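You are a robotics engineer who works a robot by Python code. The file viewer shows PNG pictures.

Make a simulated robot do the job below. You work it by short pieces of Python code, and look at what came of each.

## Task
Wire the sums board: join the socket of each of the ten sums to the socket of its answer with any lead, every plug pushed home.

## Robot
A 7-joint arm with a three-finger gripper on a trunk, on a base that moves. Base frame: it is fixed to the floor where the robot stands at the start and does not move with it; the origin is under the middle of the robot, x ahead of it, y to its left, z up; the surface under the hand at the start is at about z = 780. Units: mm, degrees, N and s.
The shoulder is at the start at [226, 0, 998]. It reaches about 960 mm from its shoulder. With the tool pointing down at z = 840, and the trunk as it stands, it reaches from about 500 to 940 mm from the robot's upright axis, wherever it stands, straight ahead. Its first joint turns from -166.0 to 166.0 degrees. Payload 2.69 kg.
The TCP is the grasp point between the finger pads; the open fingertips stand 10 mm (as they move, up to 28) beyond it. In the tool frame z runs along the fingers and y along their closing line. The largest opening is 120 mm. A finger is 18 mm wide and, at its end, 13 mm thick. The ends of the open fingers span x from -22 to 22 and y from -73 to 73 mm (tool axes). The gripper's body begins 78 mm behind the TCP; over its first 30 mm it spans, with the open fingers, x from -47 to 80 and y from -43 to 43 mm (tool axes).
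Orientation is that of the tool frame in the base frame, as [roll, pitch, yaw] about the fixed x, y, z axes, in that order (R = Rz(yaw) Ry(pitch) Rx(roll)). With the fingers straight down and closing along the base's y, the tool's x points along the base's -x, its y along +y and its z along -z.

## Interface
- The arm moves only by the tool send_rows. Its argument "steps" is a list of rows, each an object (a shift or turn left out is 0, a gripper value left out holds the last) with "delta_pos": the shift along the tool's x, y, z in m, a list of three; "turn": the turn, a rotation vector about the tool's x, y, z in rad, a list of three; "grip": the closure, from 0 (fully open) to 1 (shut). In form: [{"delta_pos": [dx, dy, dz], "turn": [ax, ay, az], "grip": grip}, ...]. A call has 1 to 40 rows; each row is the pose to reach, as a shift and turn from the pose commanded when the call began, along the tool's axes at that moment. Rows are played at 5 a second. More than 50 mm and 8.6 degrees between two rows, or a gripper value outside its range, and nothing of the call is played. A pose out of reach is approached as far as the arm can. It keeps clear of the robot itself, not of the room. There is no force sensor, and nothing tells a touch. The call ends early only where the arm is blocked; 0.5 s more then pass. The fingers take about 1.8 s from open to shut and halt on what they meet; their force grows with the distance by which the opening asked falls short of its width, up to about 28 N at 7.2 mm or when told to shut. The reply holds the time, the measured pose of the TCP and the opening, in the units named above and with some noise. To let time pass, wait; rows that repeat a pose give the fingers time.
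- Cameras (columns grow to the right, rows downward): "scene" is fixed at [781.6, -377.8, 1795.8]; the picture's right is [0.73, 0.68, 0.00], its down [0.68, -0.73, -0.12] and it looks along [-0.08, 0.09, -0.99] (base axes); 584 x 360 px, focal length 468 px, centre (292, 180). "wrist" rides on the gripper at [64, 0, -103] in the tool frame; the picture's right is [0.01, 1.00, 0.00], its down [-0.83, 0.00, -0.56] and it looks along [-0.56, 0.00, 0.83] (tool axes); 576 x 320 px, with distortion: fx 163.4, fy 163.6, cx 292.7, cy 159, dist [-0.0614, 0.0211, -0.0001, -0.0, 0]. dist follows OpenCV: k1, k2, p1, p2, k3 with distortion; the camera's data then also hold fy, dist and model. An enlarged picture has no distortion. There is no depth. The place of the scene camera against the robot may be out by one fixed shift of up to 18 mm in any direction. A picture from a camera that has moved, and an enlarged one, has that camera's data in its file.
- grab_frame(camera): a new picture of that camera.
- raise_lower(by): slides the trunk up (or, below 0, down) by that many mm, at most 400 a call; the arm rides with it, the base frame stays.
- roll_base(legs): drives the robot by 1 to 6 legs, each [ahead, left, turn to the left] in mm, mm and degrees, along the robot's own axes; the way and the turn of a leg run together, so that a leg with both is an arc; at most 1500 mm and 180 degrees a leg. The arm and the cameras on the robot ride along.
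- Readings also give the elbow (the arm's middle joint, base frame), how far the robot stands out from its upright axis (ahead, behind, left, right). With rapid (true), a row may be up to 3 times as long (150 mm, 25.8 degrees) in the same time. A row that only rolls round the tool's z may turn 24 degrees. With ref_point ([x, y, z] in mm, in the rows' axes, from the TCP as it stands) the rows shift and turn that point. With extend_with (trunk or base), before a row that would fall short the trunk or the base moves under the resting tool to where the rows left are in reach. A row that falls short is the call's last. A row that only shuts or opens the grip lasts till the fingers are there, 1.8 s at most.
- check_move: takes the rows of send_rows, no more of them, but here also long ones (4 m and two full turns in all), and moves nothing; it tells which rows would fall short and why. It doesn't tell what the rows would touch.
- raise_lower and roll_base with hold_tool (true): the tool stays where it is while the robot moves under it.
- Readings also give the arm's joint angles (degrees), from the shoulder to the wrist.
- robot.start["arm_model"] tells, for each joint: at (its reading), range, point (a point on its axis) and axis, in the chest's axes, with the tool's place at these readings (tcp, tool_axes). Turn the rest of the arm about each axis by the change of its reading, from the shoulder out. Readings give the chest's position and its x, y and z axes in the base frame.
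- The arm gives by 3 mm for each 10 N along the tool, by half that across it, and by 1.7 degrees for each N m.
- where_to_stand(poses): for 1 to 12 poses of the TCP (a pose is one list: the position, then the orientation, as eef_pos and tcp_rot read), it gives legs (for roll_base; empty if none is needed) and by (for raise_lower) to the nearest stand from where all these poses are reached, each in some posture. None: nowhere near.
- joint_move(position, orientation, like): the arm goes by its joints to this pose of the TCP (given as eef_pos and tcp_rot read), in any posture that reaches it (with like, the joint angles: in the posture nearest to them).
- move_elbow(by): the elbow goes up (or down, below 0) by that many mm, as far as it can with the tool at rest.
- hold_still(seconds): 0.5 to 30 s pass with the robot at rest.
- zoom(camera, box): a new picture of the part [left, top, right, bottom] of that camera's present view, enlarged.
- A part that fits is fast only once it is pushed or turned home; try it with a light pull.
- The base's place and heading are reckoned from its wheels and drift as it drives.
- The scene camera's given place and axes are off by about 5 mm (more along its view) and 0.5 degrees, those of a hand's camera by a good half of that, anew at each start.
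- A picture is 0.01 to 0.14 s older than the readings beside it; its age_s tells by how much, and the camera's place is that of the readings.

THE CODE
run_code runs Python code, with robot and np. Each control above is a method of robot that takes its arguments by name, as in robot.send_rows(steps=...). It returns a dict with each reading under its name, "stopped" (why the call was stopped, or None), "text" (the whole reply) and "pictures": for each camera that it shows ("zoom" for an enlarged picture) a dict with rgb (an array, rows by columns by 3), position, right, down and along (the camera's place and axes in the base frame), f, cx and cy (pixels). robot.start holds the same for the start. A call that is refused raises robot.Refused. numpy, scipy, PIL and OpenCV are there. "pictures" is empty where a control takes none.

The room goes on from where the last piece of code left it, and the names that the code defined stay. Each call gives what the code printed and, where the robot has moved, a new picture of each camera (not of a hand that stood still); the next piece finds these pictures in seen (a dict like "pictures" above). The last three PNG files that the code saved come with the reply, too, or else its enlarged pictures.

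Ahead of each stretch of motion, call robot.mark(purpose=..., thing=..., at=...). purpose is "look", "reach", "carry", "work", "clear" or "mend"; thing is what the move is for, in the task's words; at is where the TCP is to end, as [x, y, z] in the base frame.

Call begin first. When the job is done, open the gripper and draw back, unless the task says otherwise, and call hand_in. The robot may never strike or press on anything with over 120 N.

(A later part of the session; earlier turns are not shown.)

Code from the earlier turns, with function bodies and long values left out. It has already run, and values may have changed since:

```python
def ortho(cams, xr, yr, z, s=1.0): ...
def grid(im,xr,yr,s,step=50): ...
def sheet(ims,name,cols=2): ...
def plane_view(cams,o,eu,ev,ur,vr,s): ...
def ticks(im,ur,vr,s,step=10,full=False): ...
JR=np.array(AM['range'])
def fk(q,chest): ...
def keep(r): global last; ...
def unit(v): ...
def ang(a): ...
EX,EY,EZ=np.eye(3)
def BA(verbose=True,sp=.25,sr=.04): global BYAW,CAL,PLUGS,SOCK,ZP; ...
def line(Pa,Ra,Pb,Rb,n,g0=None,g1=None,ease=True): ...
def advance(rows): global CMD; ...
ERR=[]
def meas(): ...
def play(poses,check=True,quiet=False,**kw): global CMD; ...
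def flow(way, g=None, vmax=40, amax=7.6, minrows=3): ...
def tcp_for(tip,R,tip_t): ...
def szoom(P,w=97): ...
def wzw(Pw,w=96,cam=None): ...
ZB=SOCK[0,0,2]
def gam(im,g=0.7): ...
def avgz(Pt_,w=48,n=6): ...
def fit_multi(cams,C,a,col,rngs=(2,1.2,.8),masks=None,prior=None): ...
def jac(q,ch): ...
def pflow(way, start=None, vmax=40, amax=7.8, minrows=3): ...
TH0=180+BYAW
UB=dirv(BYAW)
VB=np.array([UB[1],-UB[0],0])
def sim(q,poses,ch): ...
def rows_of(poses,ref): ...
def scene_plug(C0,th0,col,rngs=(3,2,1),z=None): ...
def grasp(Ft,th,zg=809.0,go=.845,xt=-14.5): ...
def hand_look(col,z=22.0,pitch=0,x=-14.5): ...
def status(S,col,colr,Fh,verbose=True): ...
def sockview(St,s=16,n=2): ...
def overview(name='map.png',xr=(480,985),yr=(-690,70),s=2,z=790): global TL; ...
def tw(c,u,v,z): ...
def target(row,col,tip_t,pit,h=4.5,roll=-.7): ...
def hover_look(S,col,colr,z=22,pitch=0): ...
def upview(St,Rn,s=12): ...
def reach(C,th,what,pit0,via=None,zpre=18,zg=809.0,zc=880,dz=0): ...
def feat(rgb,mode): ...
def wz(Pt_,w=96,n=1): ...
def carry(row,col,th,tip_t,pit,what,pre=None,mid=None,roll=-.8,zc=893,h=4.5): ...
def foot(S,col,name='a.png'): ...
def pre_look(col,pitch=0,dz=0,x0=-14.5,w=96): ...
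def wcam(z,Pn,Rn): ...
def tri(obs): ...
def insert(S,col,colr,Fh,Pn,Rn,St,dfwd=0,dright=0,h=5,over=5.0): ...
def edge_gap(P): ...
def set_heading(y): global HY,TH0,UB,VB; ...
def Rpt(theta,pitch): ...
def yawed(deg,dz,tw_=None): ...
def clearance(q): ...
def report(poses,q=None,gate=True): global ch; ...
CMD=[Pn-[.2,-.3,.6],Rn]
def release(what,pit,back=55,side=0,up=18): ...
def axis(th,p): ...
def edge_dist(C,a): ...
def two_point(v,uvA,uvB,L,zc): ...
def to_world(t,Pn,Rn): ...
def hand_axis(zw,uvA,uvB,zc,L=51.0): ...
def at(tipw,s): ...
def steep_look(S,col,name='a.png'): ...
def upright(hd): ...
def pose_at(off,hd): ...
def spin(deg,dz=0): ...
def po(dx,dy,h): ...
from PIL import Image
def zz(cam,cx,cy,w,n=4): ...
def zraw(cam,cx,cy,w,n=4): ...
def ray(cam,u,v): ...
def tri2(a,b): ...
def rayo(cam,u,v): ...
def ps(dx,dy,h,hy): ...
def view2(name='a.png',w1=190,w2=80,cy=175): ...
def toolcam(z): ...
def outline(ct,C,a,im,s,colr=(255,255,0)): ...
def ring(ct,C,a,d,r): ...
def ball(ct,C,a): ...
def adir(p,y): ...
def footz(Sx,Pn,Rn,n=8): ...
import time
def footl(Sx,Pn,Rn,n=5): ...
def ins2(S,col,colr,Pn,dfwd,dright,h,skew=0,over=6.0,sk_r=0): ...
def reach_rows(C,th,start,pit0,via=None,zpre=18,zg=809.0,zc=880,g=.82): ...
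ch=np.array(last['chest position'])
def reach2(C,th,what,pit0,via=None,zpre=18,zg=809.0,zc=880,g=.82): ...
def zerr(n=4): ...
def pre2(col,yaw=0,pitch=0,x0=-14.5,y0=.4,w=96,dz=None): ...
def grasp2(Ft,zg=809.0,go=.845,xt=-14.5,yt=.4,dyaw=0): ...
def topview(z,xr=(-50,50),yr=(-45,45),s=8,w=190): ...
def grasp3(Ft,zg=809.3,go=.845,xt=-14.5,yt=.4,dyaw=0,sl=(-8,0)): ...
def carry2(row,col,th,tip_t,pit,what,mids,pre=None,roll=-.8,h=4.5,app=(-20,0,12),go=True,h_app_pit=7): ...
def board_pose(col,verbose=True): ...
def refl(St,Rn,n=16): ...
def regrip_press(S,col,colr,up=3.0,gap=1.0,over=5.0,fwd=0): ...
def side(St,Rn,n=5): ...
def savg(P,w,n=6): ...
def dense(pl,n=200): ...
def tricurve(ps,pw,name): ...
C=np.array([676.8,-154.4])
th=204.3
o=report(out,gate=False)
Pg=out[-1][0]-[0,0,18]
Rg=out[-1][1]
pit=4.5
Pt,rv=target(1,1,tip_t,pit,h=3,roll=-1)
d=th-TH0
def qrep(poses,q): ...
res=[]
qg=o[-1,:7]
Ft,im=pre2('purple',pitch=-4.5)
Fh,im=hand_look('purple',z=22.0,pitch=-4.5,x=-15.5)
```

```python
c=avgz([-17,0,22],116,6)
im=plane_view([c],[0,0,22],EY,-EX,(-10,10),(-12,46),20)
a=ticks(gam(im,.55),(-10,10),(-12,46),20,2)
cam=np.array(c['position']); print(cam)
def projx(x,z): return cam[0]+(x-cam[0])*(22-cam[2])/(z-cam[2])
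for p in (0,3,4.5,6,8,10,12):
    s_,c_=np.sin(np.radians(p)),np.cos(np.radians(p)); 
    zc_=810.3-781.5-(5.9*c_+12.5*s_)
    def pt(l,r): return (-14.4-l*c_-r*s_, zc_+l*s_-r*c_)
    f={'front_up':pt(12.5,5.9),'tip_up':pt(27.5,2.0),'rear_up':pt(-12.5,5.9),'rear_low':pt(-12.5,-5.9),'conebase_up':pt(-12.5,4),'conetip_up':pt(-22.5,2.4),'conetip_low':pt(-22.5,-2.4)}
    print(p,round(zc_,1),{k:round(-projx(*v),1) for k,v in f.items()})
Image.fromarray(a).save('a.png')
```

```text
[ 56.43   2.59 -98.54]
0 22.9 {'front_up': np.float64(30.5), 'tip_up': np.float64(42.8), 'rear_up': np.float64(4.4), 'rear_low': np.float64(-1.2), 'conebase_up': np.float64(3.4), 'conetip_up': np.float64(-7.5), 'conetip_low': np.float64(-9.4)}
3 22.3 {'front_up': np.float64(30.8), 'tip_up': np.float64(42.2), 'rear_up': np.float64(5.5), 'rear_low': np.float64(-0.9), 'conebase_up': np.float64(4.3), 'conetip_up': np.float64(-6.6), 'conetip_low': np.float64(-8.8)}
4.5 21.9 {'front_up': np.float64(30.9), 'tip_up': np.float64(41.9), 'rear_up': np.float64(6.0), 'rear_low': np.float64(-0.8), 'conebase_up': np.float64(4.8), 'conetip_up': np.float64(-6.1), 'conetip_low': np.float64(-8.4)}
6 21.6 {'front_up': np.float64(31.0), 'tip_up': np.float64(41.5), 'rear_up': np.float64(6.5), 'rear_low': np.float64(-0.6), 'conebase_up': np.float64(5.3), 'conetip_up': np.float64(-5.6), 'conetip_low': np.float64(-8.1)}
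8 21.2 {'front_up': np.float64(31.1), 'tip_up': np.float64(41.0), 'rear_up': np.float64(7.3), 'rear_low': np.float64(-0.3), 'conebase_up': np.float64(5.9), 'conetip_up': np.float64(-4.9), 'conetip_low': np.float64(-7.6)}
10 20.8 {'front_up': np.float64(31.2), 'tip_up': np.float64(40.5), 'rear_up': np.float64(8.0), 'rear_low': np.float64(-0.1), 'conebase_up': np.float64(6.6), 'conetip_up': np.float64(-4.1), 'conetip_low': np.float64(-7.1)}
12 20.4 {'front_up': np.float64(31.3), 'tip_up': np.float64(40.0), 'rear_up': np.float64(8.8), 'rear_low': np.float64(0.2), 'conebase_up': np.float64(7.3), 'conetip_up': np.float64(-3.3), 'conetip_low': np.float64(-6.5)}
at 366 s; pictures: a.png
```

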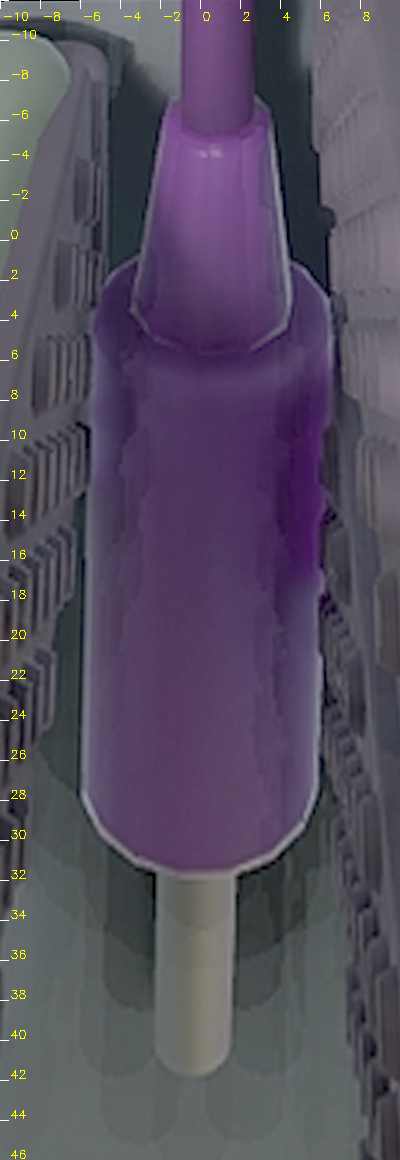

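```python
tip_t=np.array([-42.4,-.35,24.7]); pit=7.0; S=SOCK[1,1]
Pt,rv=target(1,1,tip_t,pit,h=3.5,roll=-1.5); print(Pt)
Pa,Ra=CMD[0].copy(),CMD[1].copy(); th=205.5-0; 
th=ang(-Ra[:,0])%360; print('th',th); d=th-TH0
for mid in [(760,-185,874,.8,38),(760,-170,874,.7,42),(750,-180,876,.8,45)]:
    way=[(Pa+[3,-2,30],th-d*.02,88,1),(np.array(mid[:3],float),TH0+d*mid[3],mid[4],1),(Pt+UB*-52+VB*12+[0,0,13],TH0+d*.1,pit+6,1,rv),(Pt+UB*-28,TH0,pit,1,rv)]
    out2=pflow(way,(Pa,Ra,th,90,1),amax=8.2); o2=report(out2,gate=False)
    out3=line(out2[-1][0],out2[-1][1],Pt-[0,0,24],out2[-1][1],5,1,1); o3=report(out3,q=o2[-1,:7],gate=False)
    print(np.round([[(p+R@tip_t-S)@UB,(p+R@tip_t-S)@VB,(p+R@tip_t-S)[2]] for p,R,g in out2]).T)
```

```text
[849.25 -92.89 869.16]
th 203.1
rows 13 end q [-88.  76.  99. 133.   3. -43. 101.] elbow [311. 156. 889.] elbow z 889.0 1044.0 margins [75. 26. 48.  5. 64. 22. 68.] min|q6| 43.0 clear 114
rows 5 end q [-85.  72. 100. 127.   6. -41. 101.] elbow [332. 146. 870.] elbow z 870.0 887.0 margins [ 76.  49.  47.  15. 158.  72.  71.] min|q6| 41.0 clear 91
[[-210. -197. -182. -166. -149. -132. -115.  -99.  -88.  -76.  -60.  -39.  -28.]
 [  84.   89.   95.  101.  106.  110.  112.  105.   79.   46.   18.    5.   -0.]
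 [ -15.    1.    4.    5.    5.    5.    6.    8.   11.   13.   15.    9.    4.]]
rows 13 end q [-89.  73.  98. 133.   1. -43. 105.] elbow [308. 151. 871.] elbow z 871.0 1044.0 margins [75. 26. 49.  6. 64. 22. 67.] min|q6| 43.0 clear 110
rows 5 end q [-85.  69.  99. 127.   4. -41. 105.] elbow [329. 141. 853.] elbow z 853.0 869.0 margins [ 76.  52.  48.  15. 160.  72.  67.] min|q6| 41.0 clear 86
[[-210. -197. -181. -165. -148. -131. -114. -100.  -88.  -76.  -60.  -39.  -28.]
 [  84.   87.   90.   93.   95.   95.   95.   86.   65.   39.   17.    5.   -0.]
 [ -15.    2.    5.    6.    6.    6.    7.    9.   11.   13.   15.    9.    4.]]
rows 13 end q [-89.  73.  99. 133.   2. -43. 104.] elbow [309. 152. 877.] elbow z 877.0 1045.0 margins [75. 25. 48.  5. 64. 22. 68.] min|q6| 43.0 clear 111
rows 5 end q [-85.  70.  99. 127.   5. -41. 104.] elbow [330. 143. 858.] elbow z 858.0 875.0 margins [ 76.  51.  48.  15. 159.  72.  68.] min|q6| 41.0 clear 88
[[-210. -198. -183. -167. -151. -134. -118. -104.  -92.  -78.  -60.  -39.  -28.]
 [  84.   89.   95.  100.  105.  107.  105.   90.   66.   40.   17.    5.   -0.]
 [ -15.    3.    7.    9.    9.   10.   10.   11.   12.   13.   15.    9.    4.]]
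at 366 s; pictures: none, as the robot has not moved
```

```python
mid=(758,-174,877,.75,42)
way=[(Pa+[3,-2,30],th-d*.02,88,1),(np.array(mid[:3],float),TH0+d*mid[3],mid[4],1),(Pt+UB*-52+VB*12+[0,0,13],TH0+d*.1,pit+6,1,rv),(Pt+UB*-28,TH0,pit,1,rv)]
out2=pflow(way,(Pa,Ra,th,90,1),amax=8.2); report(out2)
robot.mark(purpose='carry',thing='purple plug to the socket of 4',at=(Pt-[0,0,19]).tolist()); play(out2); time.sleep(.8)
Pn,Rn,obs=board_pose(1); St=Rn.T@(S-Pn); print('socket in tool',St, 'tip rel',[(Pn+Rn@tip_t-S)@v for v in (UB,VB,EZ)])
c=avgz(St+[14,0,-8],150,4); Image.fromarray(gam(np.array(c['rgb']),.6)).resize((1152,640),Image.LANCZOS).save('a.png')
overview(xr=(760,985),yr=(-230,20),s=4.5,z=830)
```

```text
rows 13 end q [-89.  73.  98. 133.   2. -43. 104.] elbow [309. 152. 875.] elbow z 875.0 1045.0 margins [75. 25. 49.  6. 64. 22. 68.] min|q6| 43.0 clear 111
t 368.8 cmd [821.3  -91.23 869.16] err [ 0.08 -1.97  0.67] rot err [-0.08 -0.36  0.05] w 12.2 q [-88.4, 73.8, 99.0, 132.8, 2.9, -42.8, 102.7] elbow [304.7, 154.2, 881.3]
discs [(0, 0), (0, 3), (0, 4), (0, 6), (1, 3), (1, 4), (1, 5), (1, 6)] res [0.01 0.06 0.09 0.02 0.07 0.03 0.05 0.01] tcp-cmd [ 0.18 -0.99  0.49] sd [0.14 0.12 0.17] rot-cmd [-0.09 -0.31  0.09]
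socket in tool [-43.23  -1.43  52.5 ] tip rel [np.float64(-27.514508445209284), np.float64(1.0025775167931015), np.float64(4.093480594982111)]
at 369 s; pictures: scene, wrist, a.png, map.png
```

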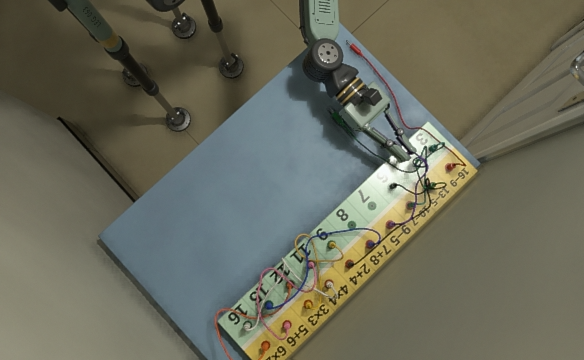

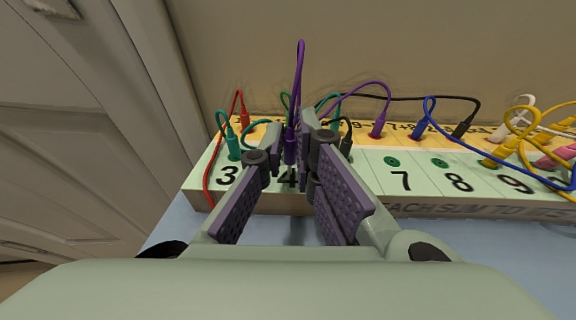

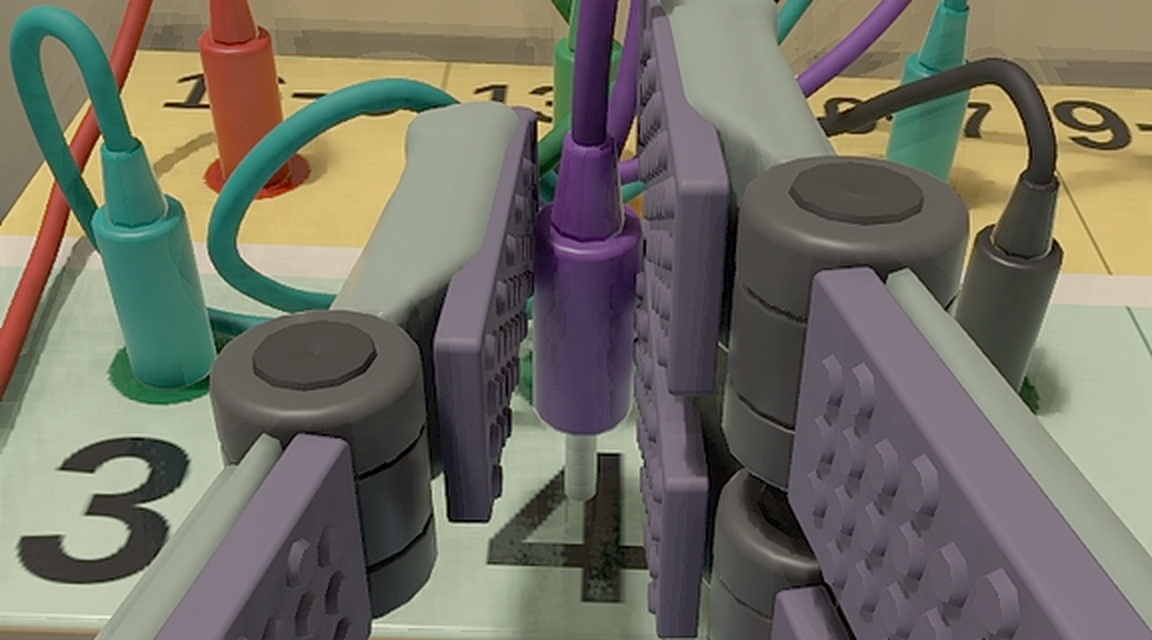

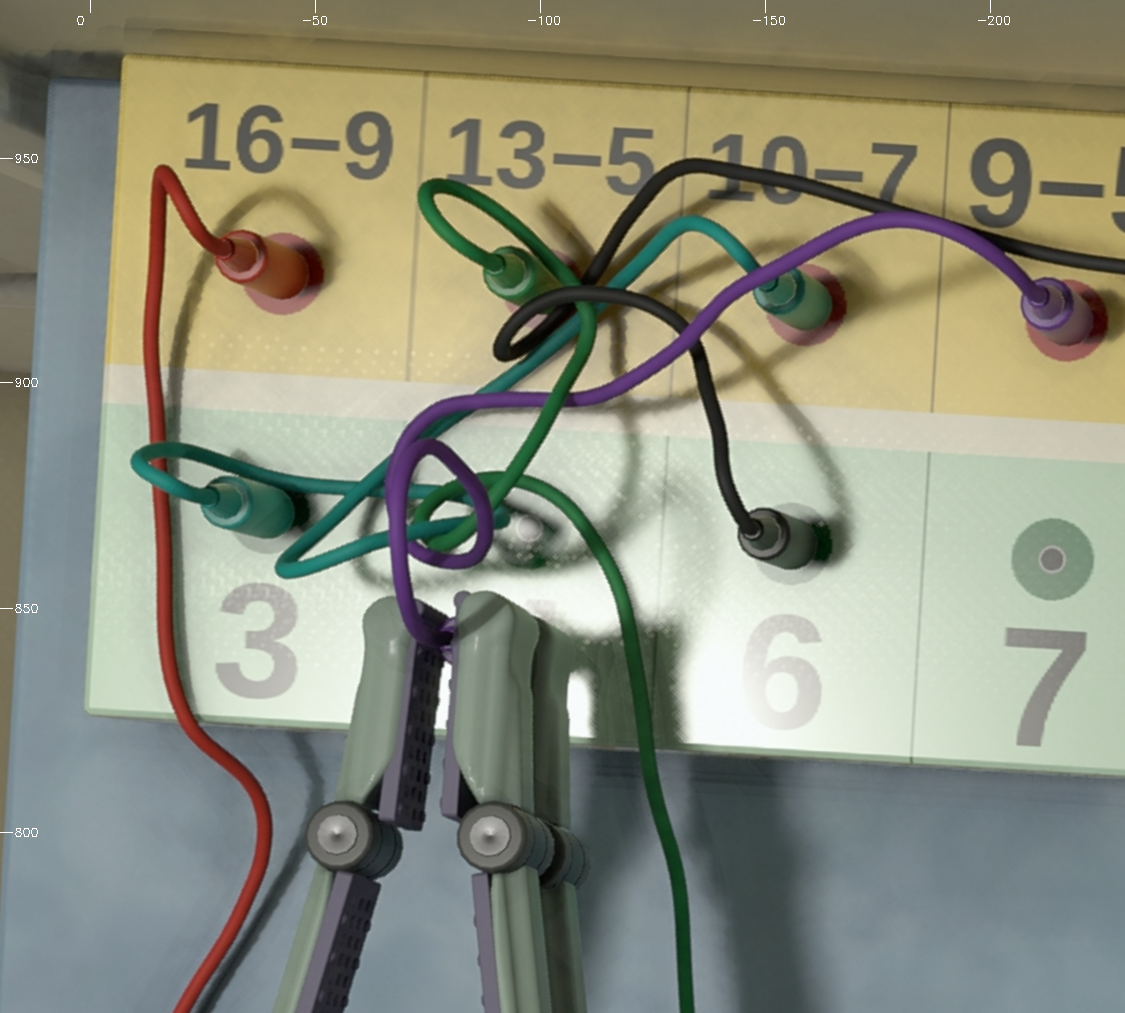

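```python
cs=savg(S+[0,0,10],70)
xr=(S[0]-35,S[0]+45); yr=(S[1]-40,S[1]+60)
im=ortho([cs] if isinstance(cs,dict) else cs,xr,yr,ZB,11)
Image.fromarray(grid(gam(im,1.2),xr,yr,11)).save('map.png')
c=avgz(St+[16,0,0],70,6); Image.fromarray(gam(np.array(c['rgb']),.55)).resize((1152,640),Image.LANCZOS).save('a.png')
```

```text
at 369 s; pictures: map.png, a.png
```

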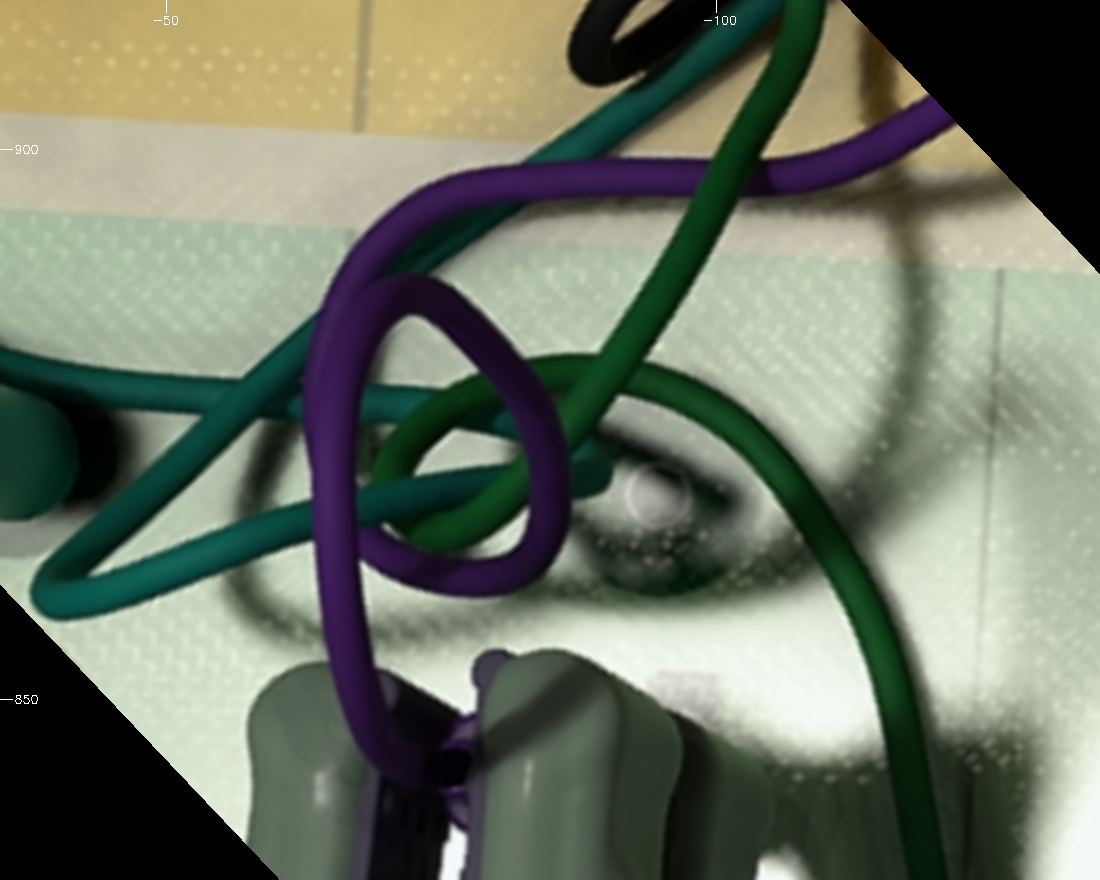

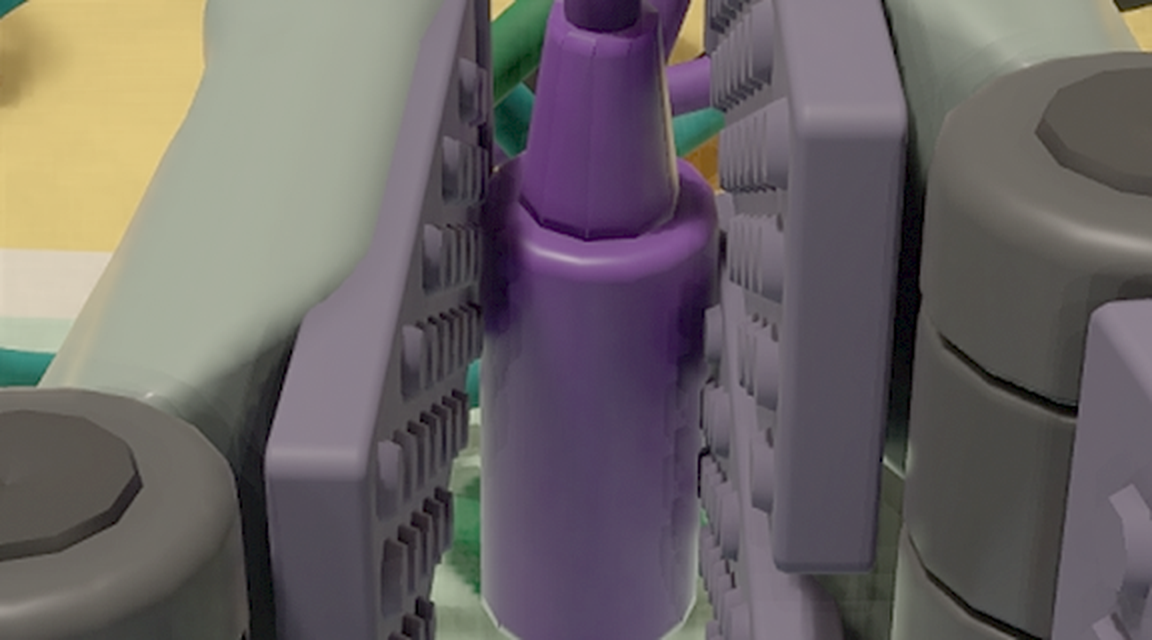

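```python
def tiprel(Pn,Rn,S): return np.array([(Pn+Rn@tip_t-S)@v for v in (UB,VB,EZ)])
t0=tiprel(Pn,Rn,S); P0,R0=CMD[0].copy(),CMD[1].copy()
def at(f,r,h): return P0+UB*(f-t0[0])+VB*(r-t0[1])+EZ*(h-t0[2])
pts=[(-22,4,3.6),(-13,7.5,2.8),(-6,6,2.3),(-1,1.5,2.3),(3,-3.5,2.3),(4.5,-5.5,2.3),(3.5,-4,2.3),(1,-1,2.3),(0,0,2.3)]
rows=[(at(*p),R0,1) for p in pts]; report(rows)
robot.mark(purpose='carry',thing='purple plug to the socket of 4, easing the coils aside',at=at(0,0,-15).tolist())
play(rows); time.sleep(.8)
Pn,Rn,St,Fh=hover_look(S,1,'purple',22,-7); print('tip rel',tiprel(Pn,Rn,S))
cs=savg(S+[0,0,10],90); xr=(S[0]-35,S[0]+55); yr=(S[1]-45,S[1]+70)
Image.fromarray(grid(gam(ortho([cs],xr,yr,ZB,9),1.0),xr,yr,9)).save('map.png')
```

```text
rows 9 end q [-84.  74.  98. 128.   2. -42. 102.] elbow [334. 149. 881.] elbow z 879.0 883.0 margins [ 77.  50.  48.  15. 161.  71.  69.] min|q6| 41.0 clear 109
t 370.9 cmd [848.83 -91.86 867.37] err [ 0.2  -0.03  0.15] rot err [-0.22 -0.27  0.19] w 12.2 q [-84.3, 74.0, 97.6, 128.0, 2.5, -42.1, 102.1] elbow [336.4, 151.1, 881.8]
discs [(0, 0), (0, 3), (0, 4), (0, 5), (0, 6), (1, 0), (1, 3), (1, 4), (1, 5)] res [0.02 0.03 0.03 0.22 0.05 0.02 0.06 0.06 0.02] tcp-cmd [0.12 0.42 0.97] sd [0.13 0.12 0.13] rot-cmd [-0.14 -0.23  0.22]
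socket in tool [-45.15   0.98  25.23]
in hand [-14.66   0.15  22.  ] [-0.99 -0.02  0.12] rms 0.4 r,L 5.67 27.89
tip rel [-0.21 -1.41  2.75]
at 371 s; pictures: scene, wrist, a.png, map.png
```

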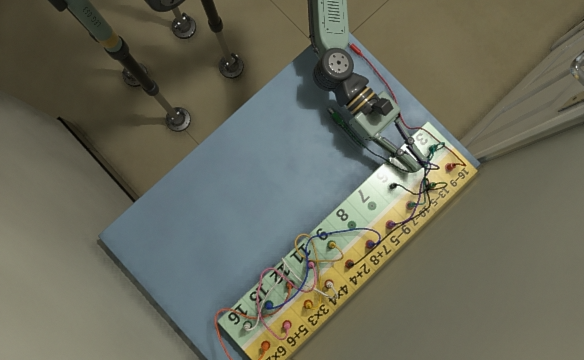

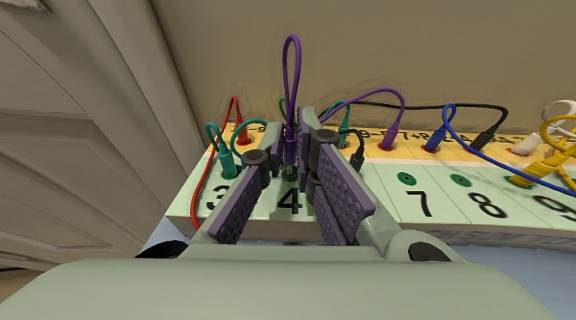

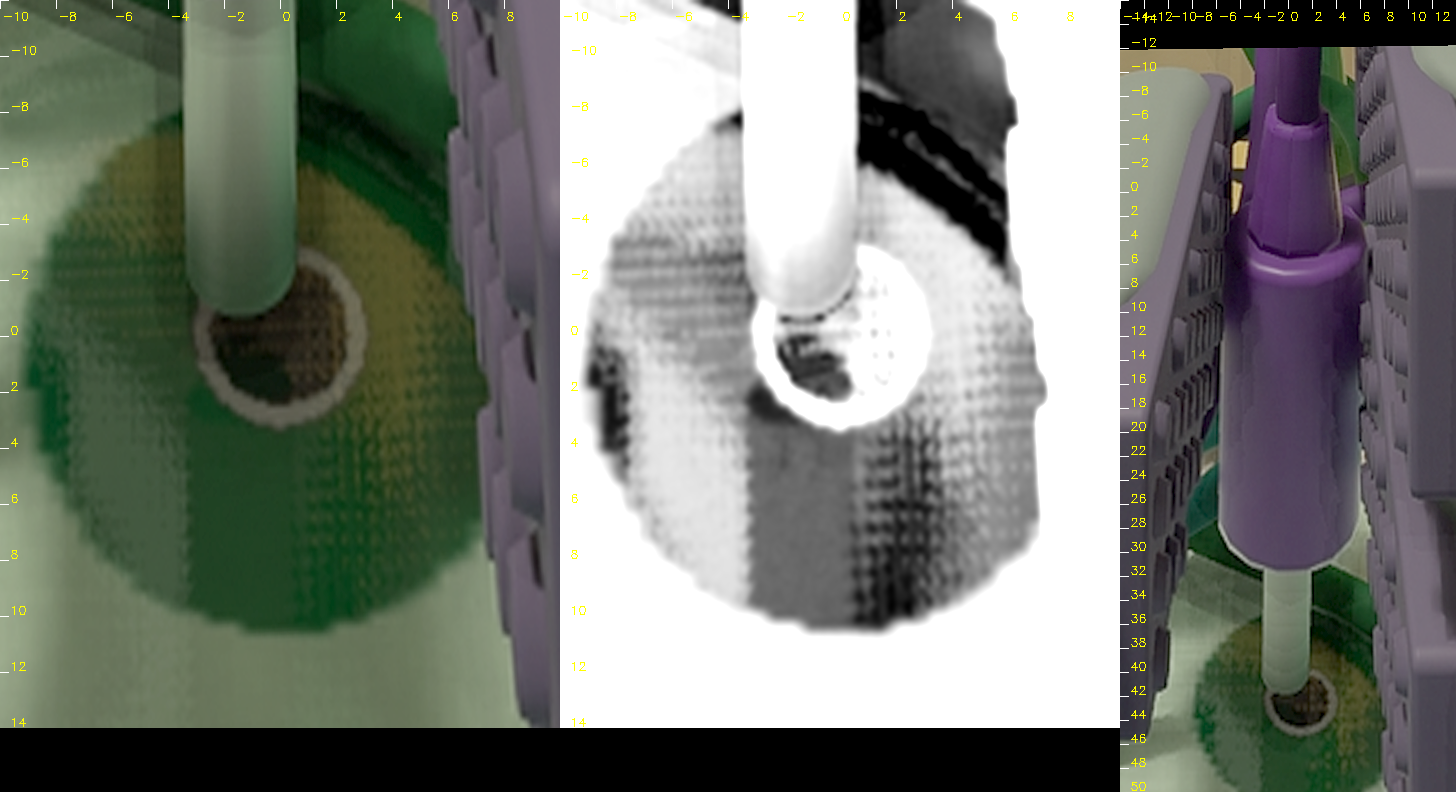

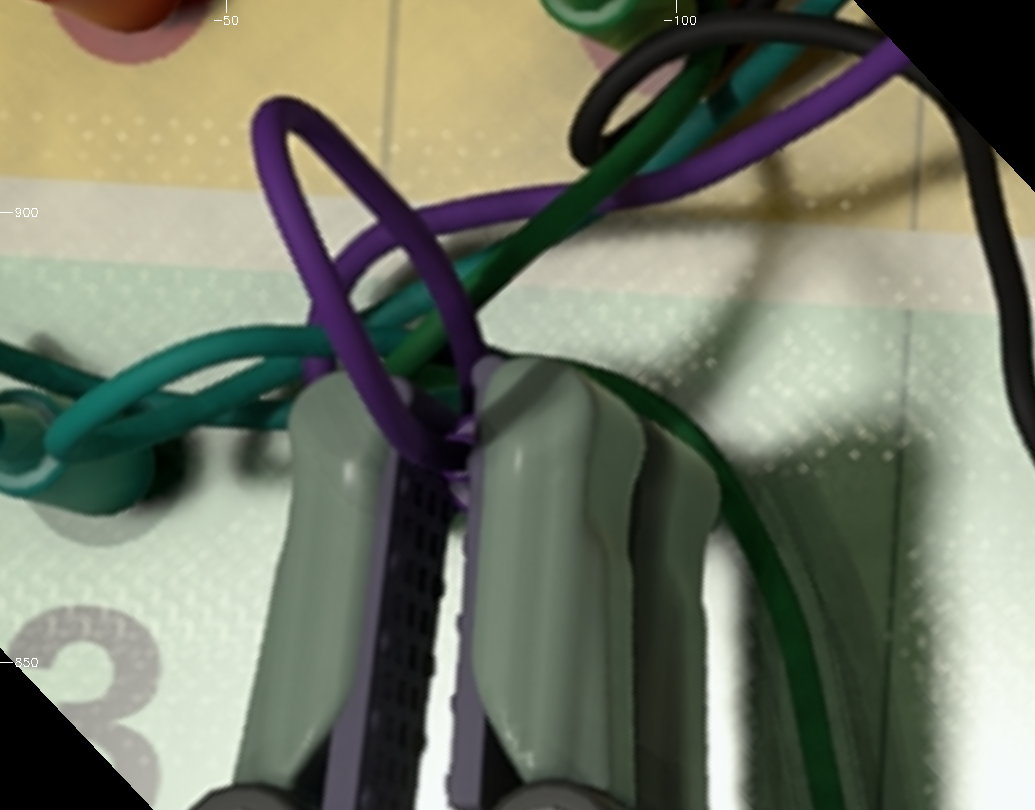

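```python
refl(St,Rn)
c=avgz(St+[8,0,0],70,5); Image.fromarray(ticks(gam(plane_view([c],St,Rn.T@VB,-(Rn.T@EZ),(-16,16),(-36,14),20),.5),(-16,16),(-36,14),20,2)).save('b.png')
d_=Rn@unit(St-c['position']); print('el',np.degrees(np.arcsin(-d_[2])))
```

```text
el 46.140037048969816
at 371 s; pictures: a.png, b.png
```

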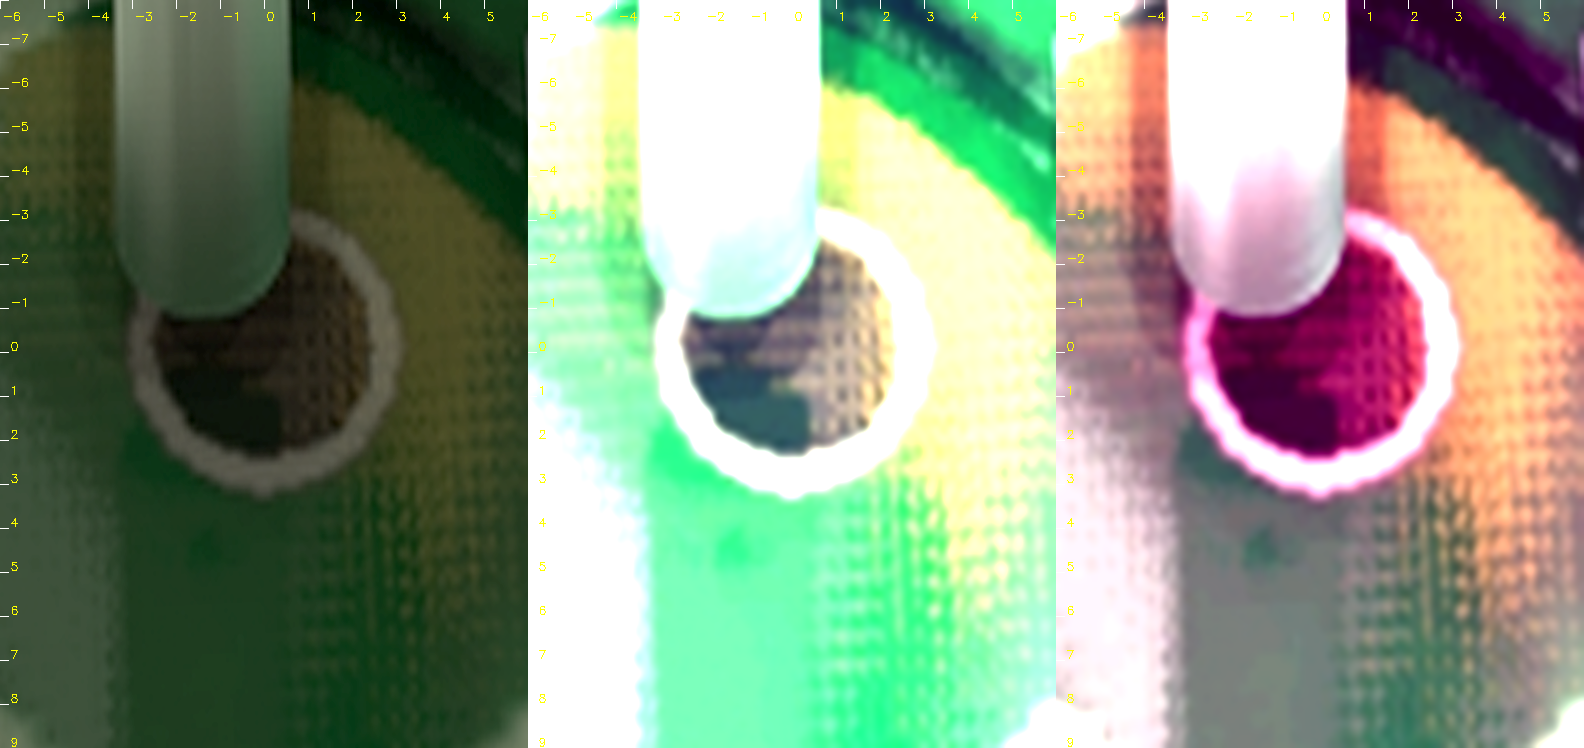

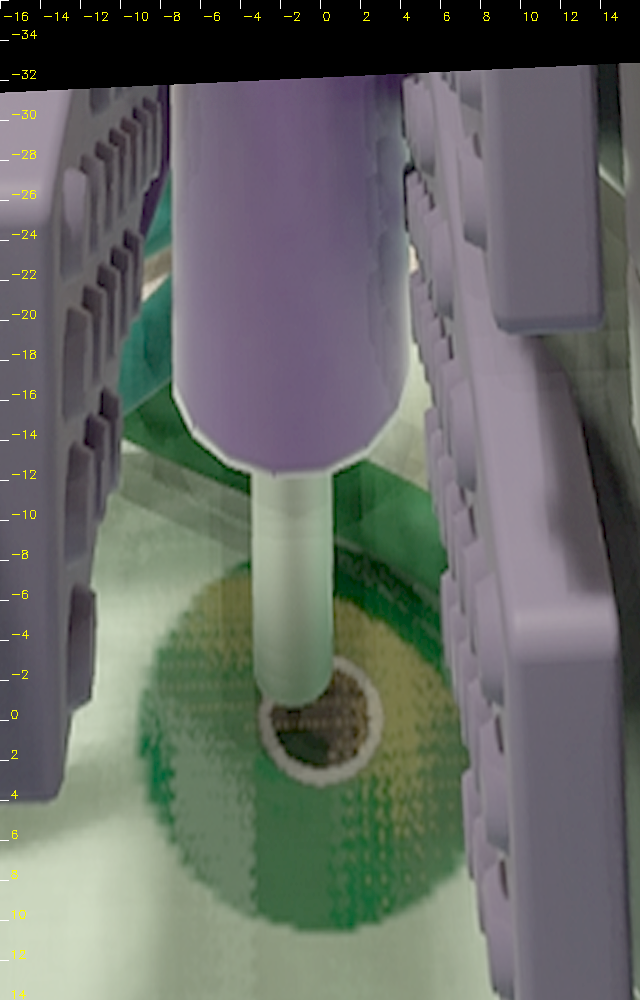

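```python
ins2(S,1,'purple',Pn,-0.13,1.4,2.1)
```

```text
entry lag 1.32 socket in tool [-38.41  -0.26  24.69]
press lag 4.94 socket in tool [-27.32  -0.09  23.07]
pull lag -1.04 socket in tool [-27.38  -0.08  23.08] t 374.9 elbow [333.3, 146.9, 867.4]
at 375 s; pictures: scene, wrist, a.png
```

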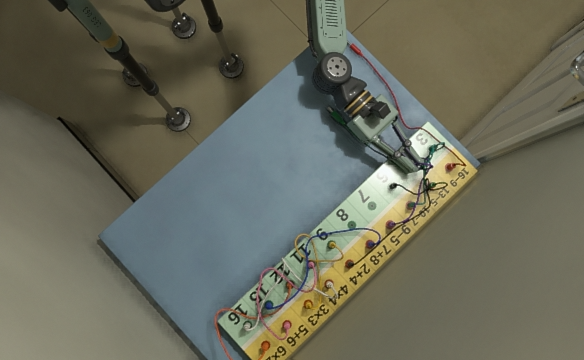

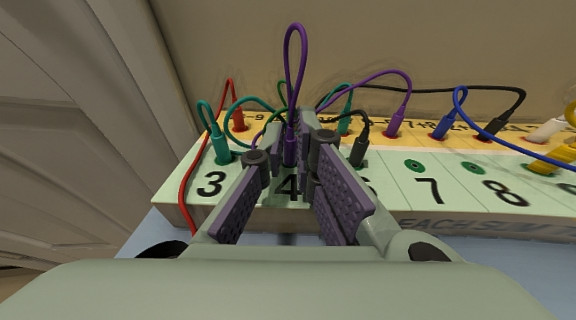

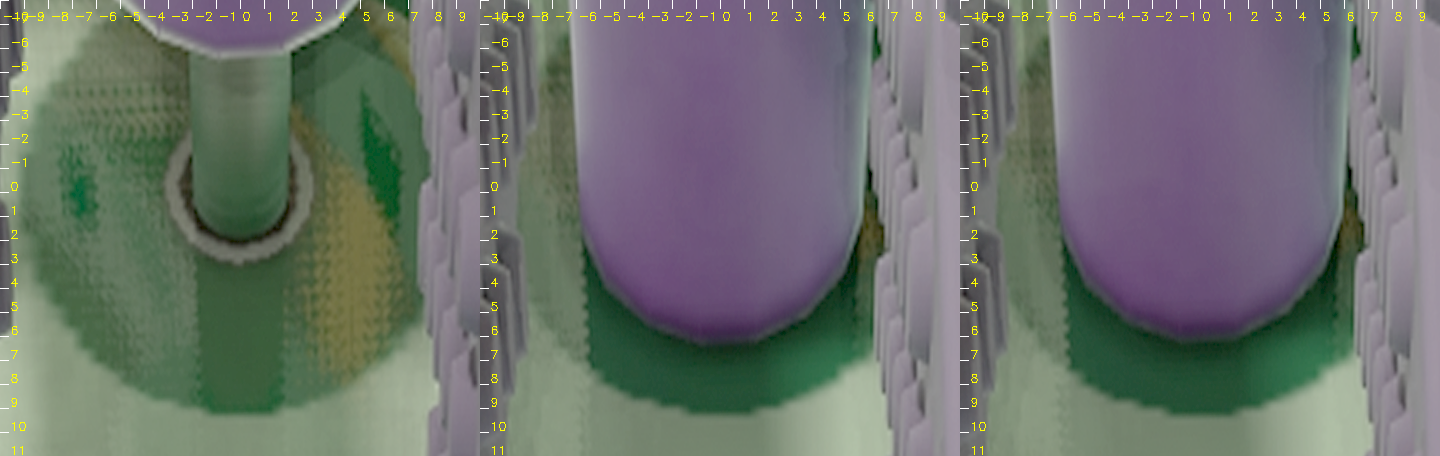

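```python
release('purple plug in 4',7,back=45,up=30)
time.sleep(.5)
F,im0=scene_plug((600,29),180,'red'); Image.fromarray(im0).save('a.png')
overview(xr=(520,985),yr=(-400,90),s=2.6,z=790)
```

```text
rows 5 end q [-89.  84.  97. 136.  -9. -46. 103.] elbow [307. 166. 940.] elbow z 868.0 940.0 margins [ 75.  40.  47.  11. 155.  69.  69.] min|q6| 41.0 clear 94
t 376.7 cmd [803.69 -90.59 880.6 ] err [-0.73 -1.12  0.19] rot err [ 0.11 -0.21  0.21] w 21.6 q [-88.8, 82.4, 96.8, 136.4, -8.5, -46.5, 103.9] elbow [306.3, 163.8, 935.2]
scene fit [599.77  30.02 787.71] 178.6 rms 0.23
at 377 s; pictures: scene, wrist, a.png, map.png
```

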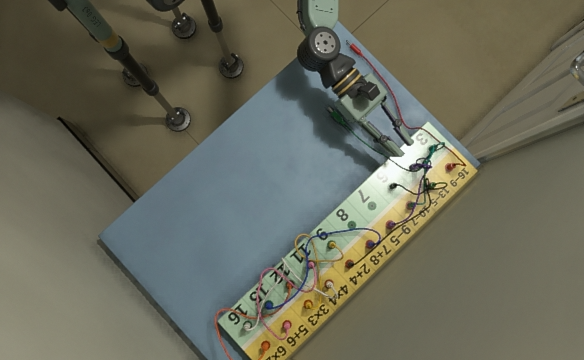

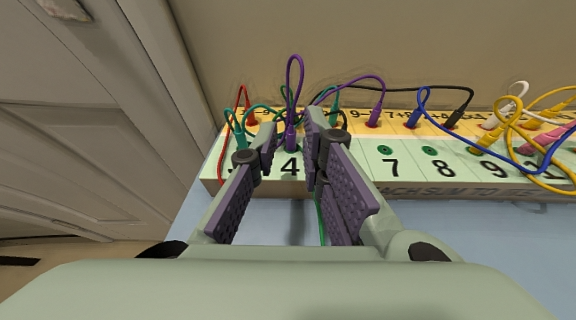

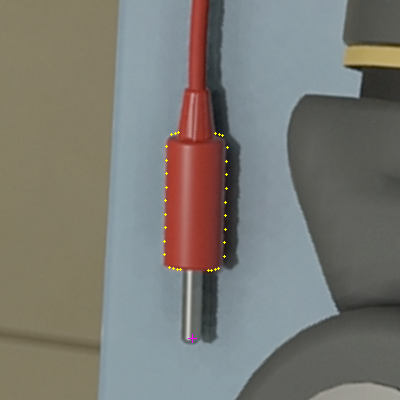

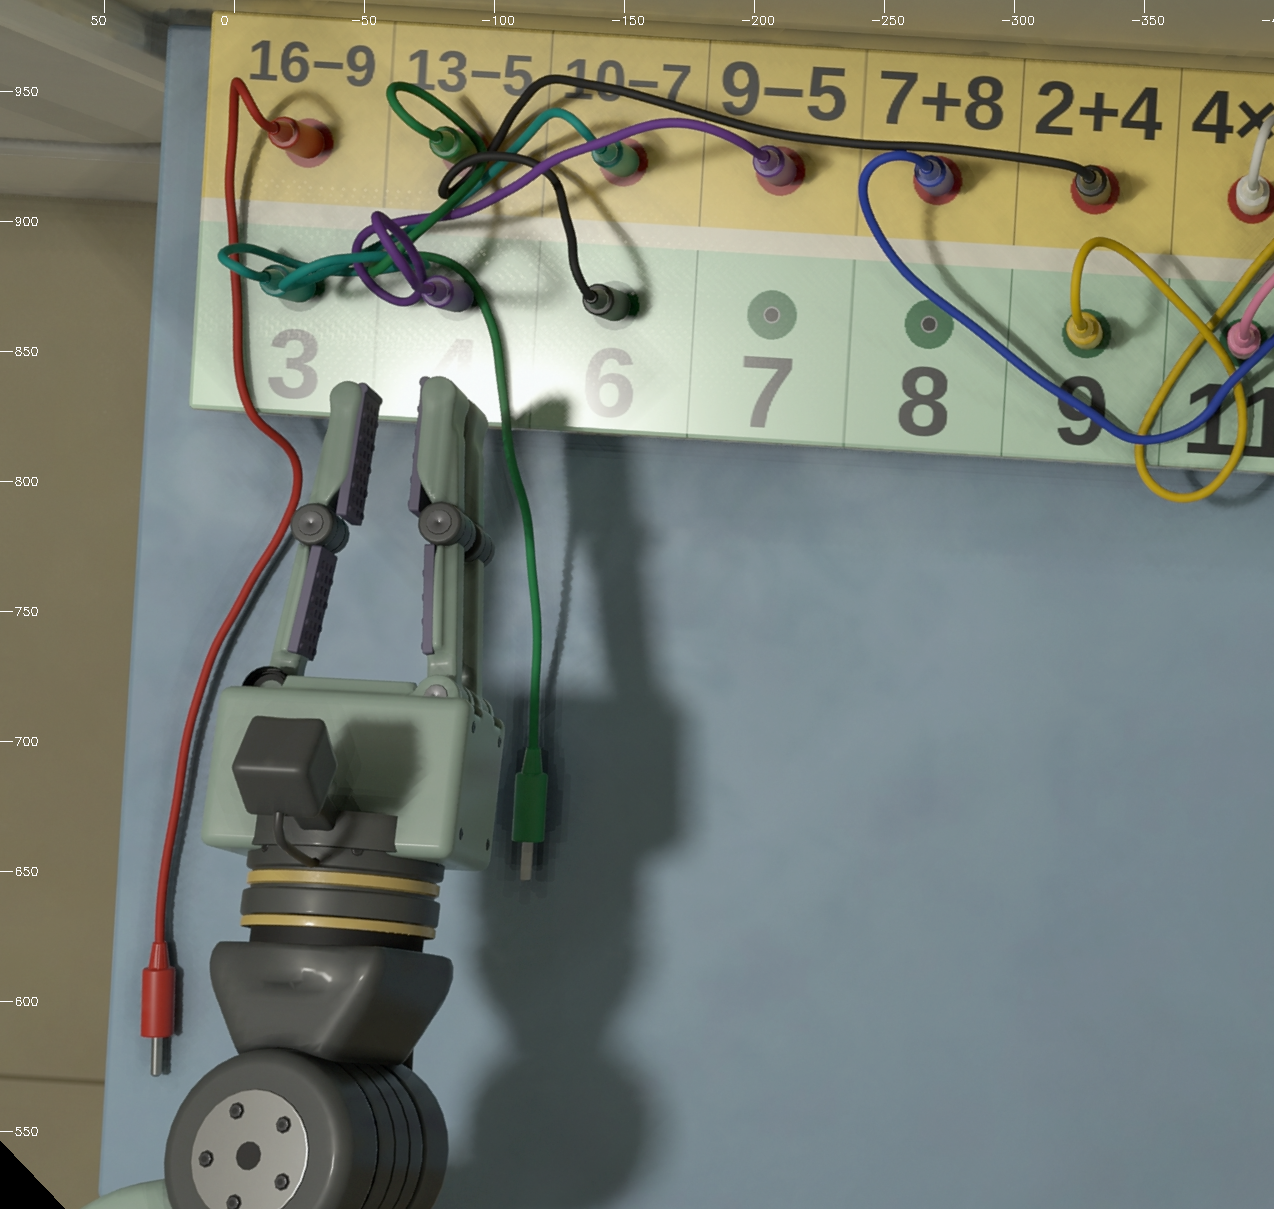

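```python
C=F['C'][:2].copy(); th=178.6
out=reach_rows(C,th,(CMD[0].copy(),CMD[1].copy()),13,None,18,809.5,885,.82)
o=report(out,gate=False); print(o[:,7:].round().T)
print(robot.check_move(steps=rows_of(out,CMD))['text'])
Pg=out[-1][0]-[0,0,18]; Rg=out[-1][1]; tip_t=np.array([-42.5,0,22]); pit=0; S=SOCK[1,3]
Pt,rv=target(1,3,tip_t,pit,h=4,roll=-1); print(Pt); d=th-TH0
for mids in [[(700,-90,865,.5,60),(780,-190,876,.2,22)],[(690,-110,865,.5,65),(770,-200,876,.2,25)]]:
    way=[(Pg+[5,-8,28],th,88,1)]+[(np.array(m[:3],float),TH0+d*m[3],m[4],1) for m in mids]+[(Pt+UB*-22+[0,0,8],TH0,pit+4,1,rv),(Pt,TH0,pit,1,rv)]
    out2=pflow(way,(Pg,Rg,th,90,1),amax=8.2); o2=report(out2,q=o[-1,:7],gate=False)
    out3=line(out2[-1][0],out2[-1][1],Pt-[0,0,24],out2[-1][1],5,1,1); o3=report(out3,q=o2[-1,:7],gate=False)
print([ (np.round(e[0]),) for e in ERR if e[0][1]>-20])
```

```text
rows 12 end q [ -94.  122.   96.  120. -116.  -70.  161.] elbow [ 281.  118. 1173.] elbow z 973.0 1188.0 margins [66.  0. 51.  9. 46. 45. 10.] min|q6| 36.0 clear 174
[[ 302.  292.  283.  279.  282.  287.  293.  286.  271.  261.  275.  281.]
 [ 169.  166.  151.  127.  109.  108.  108.  109.  110.  112.  116.  118.]
 [ 973. 1041. 1103. 1157. 1187. 1188. 1188. 1188. 1186. 1184. 1177. 1173.]]
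every row is in reach
[ 839.64 -210.11  867.07]
rows 14 end q [-65.  87. 110. 132.  21. -67.  76.] elbow [449. 119. 953.] elbow z 953.0 1187.0 margins [69.  0. 37.  4. 48. 46. 11.] min|q6| 42.0 clear 86
rows 5 end q [-64.  84. 113. 130.  25. -66.  75.] elbow [450. 117. 937.] elbow z 937.0 951.0 margins [ 99.  38.  34.  15. 139.  48.  96.] min|q6| 66.0 clear 62
rows 15 end q [-63.  90. 111. 132.  21. -68.  72.] elbow [456. 117. 971.] elbow z 971.0 1188.0 margins [70.  0. 36.  3. 48. 46. 11.] min|q6| 46.0 clear 86
rows 5 end q [-63.  87. 114. 130.  25. -68.  71.] elbow [457. 115. 955.] elbow z 955.0 969.0 margins [101.  35.  33.  15. 139.  47. 100.] min|q6| 68.0 clear 62
[(array([605., -17., 808.]),), (array([605., -17., 808.]),)]
at 377 s; pictures: scene, wrist
```

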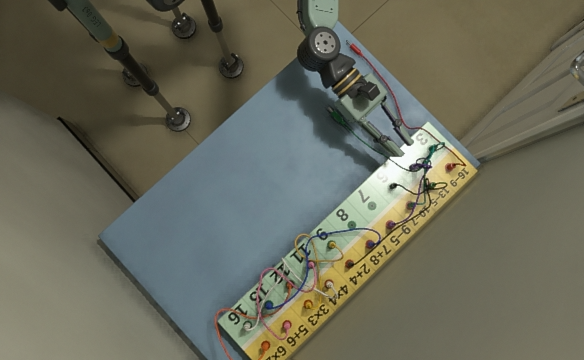

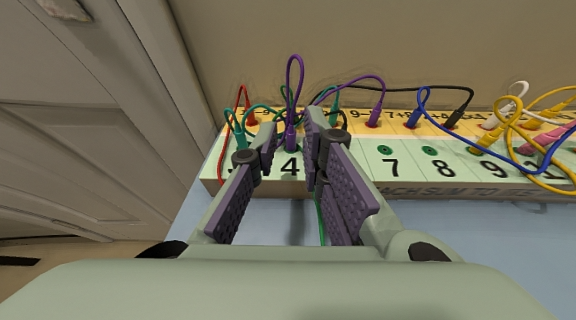

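```python
for r_ in (0,1):
    for c_ in range(10):
        Sx=SOCK[r_,c_]; L=[((e[0]+e[1]-Sx)@UB,(e[0]+e[1]-Sx)[2]) for e in ERR if abs((e[0]-Sx)@VB)<4 and -30<(e[0]-Sx)@UB<-10]
        if L: print(r_,c_,np.round(L[0],1),np.round(min(L,key=lambda x:x[1]),1))
ch=np.array(last['chest position']); pts=fk(last['joint angles'],ch); print(np.round(pts[2]),pts[0])
```

```text
0 0 [-22.9  70.3] [-22.  24.]
0 1 [-13.2  62.1] [-15.2  38.1]
0 2 [-19.9  49.1] [-20.8  27.2]
0 3 [-19.6  46.8] [-20.9  28. ]
0 4 [-22.6  46.5] [-23.3  26.9]
0 5 [-19.9  50.4] [-20.5  30. ]
0 6 [-19.8  47.3] [-24.1  27.4]
0 7 [-21.   47.5] [-22.7  27. ]
0 8 [-21.5  48. ] [-23.3  26.3]
0 9 [-20.5  47.2] [-21.5  25.7]
1 0 [-24.9  44.5] [-20.4  29.8]
1 1 [-19.6  46.9] [-19.7  29.6]
1 2 [-21.4  46.4] [-21.3  41. ]
1 3 [-16.5  59.7] [-16.5  59.7]
1 4 [-24.4  45.5] [-24.4  45.5]
1 5 [-21.9  48.9] [-23.3  26.9]
1 6 [-19.1  65.1] [-20.6  28. ]
1 7 [-22.9  46.6] [-25.   27.2]
1 8 [-19.7  61.5] [-20.6  29.8]
1 9 [-23.8  44.3] [-21.9  26.6]
[[ 266. -191. 1085.]
 [ 266. -191.  985.]
 [ 268.  -84.  971.]
 [ 308.  165.  934.]
 [ 411.  102.  929.]
 [ 575.  -79.  933.]
 [ 643.  -83.  917.]] [804.22 -92.09 880.62]
at 377 s; pictures: none, as the robot has not moved
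```

```python
reach2(C,th,'second red plug',13,zg=809.5,zc=885)
Ft,im=pre2('red')
sheet([im,topview(Ft['C'][2])],'a.png',2)
```

```text
rows 12 end q [ -94.  122.   96.  120. -116.  -70.  161.] elbow [ 281.  118. 1173.] elbow z 973.0 1188.0 margins [66.  0. 51.  9. 46. 45. 10.] min|q6| 36.0 clear 174
t 379.6 cmd [614.27  29.67 827.5 ] err [-1.44 -1.35  1.15] rot err [-0.01 -0.36 -0.07] w 21.6 q [-94.3, 103.7, 85.2, 120.7, -104.1, -86.7, 154.8] elbow [270.6, 161.6, 1072.2]
err [-1.01 -1.34  0.8 ] in tool [-13.83  -2.05  41.09] yaw -0.1 rms 0.26 r,L 5.8 25.57
at 380 s; pictures: scene, wrist, a.png
```

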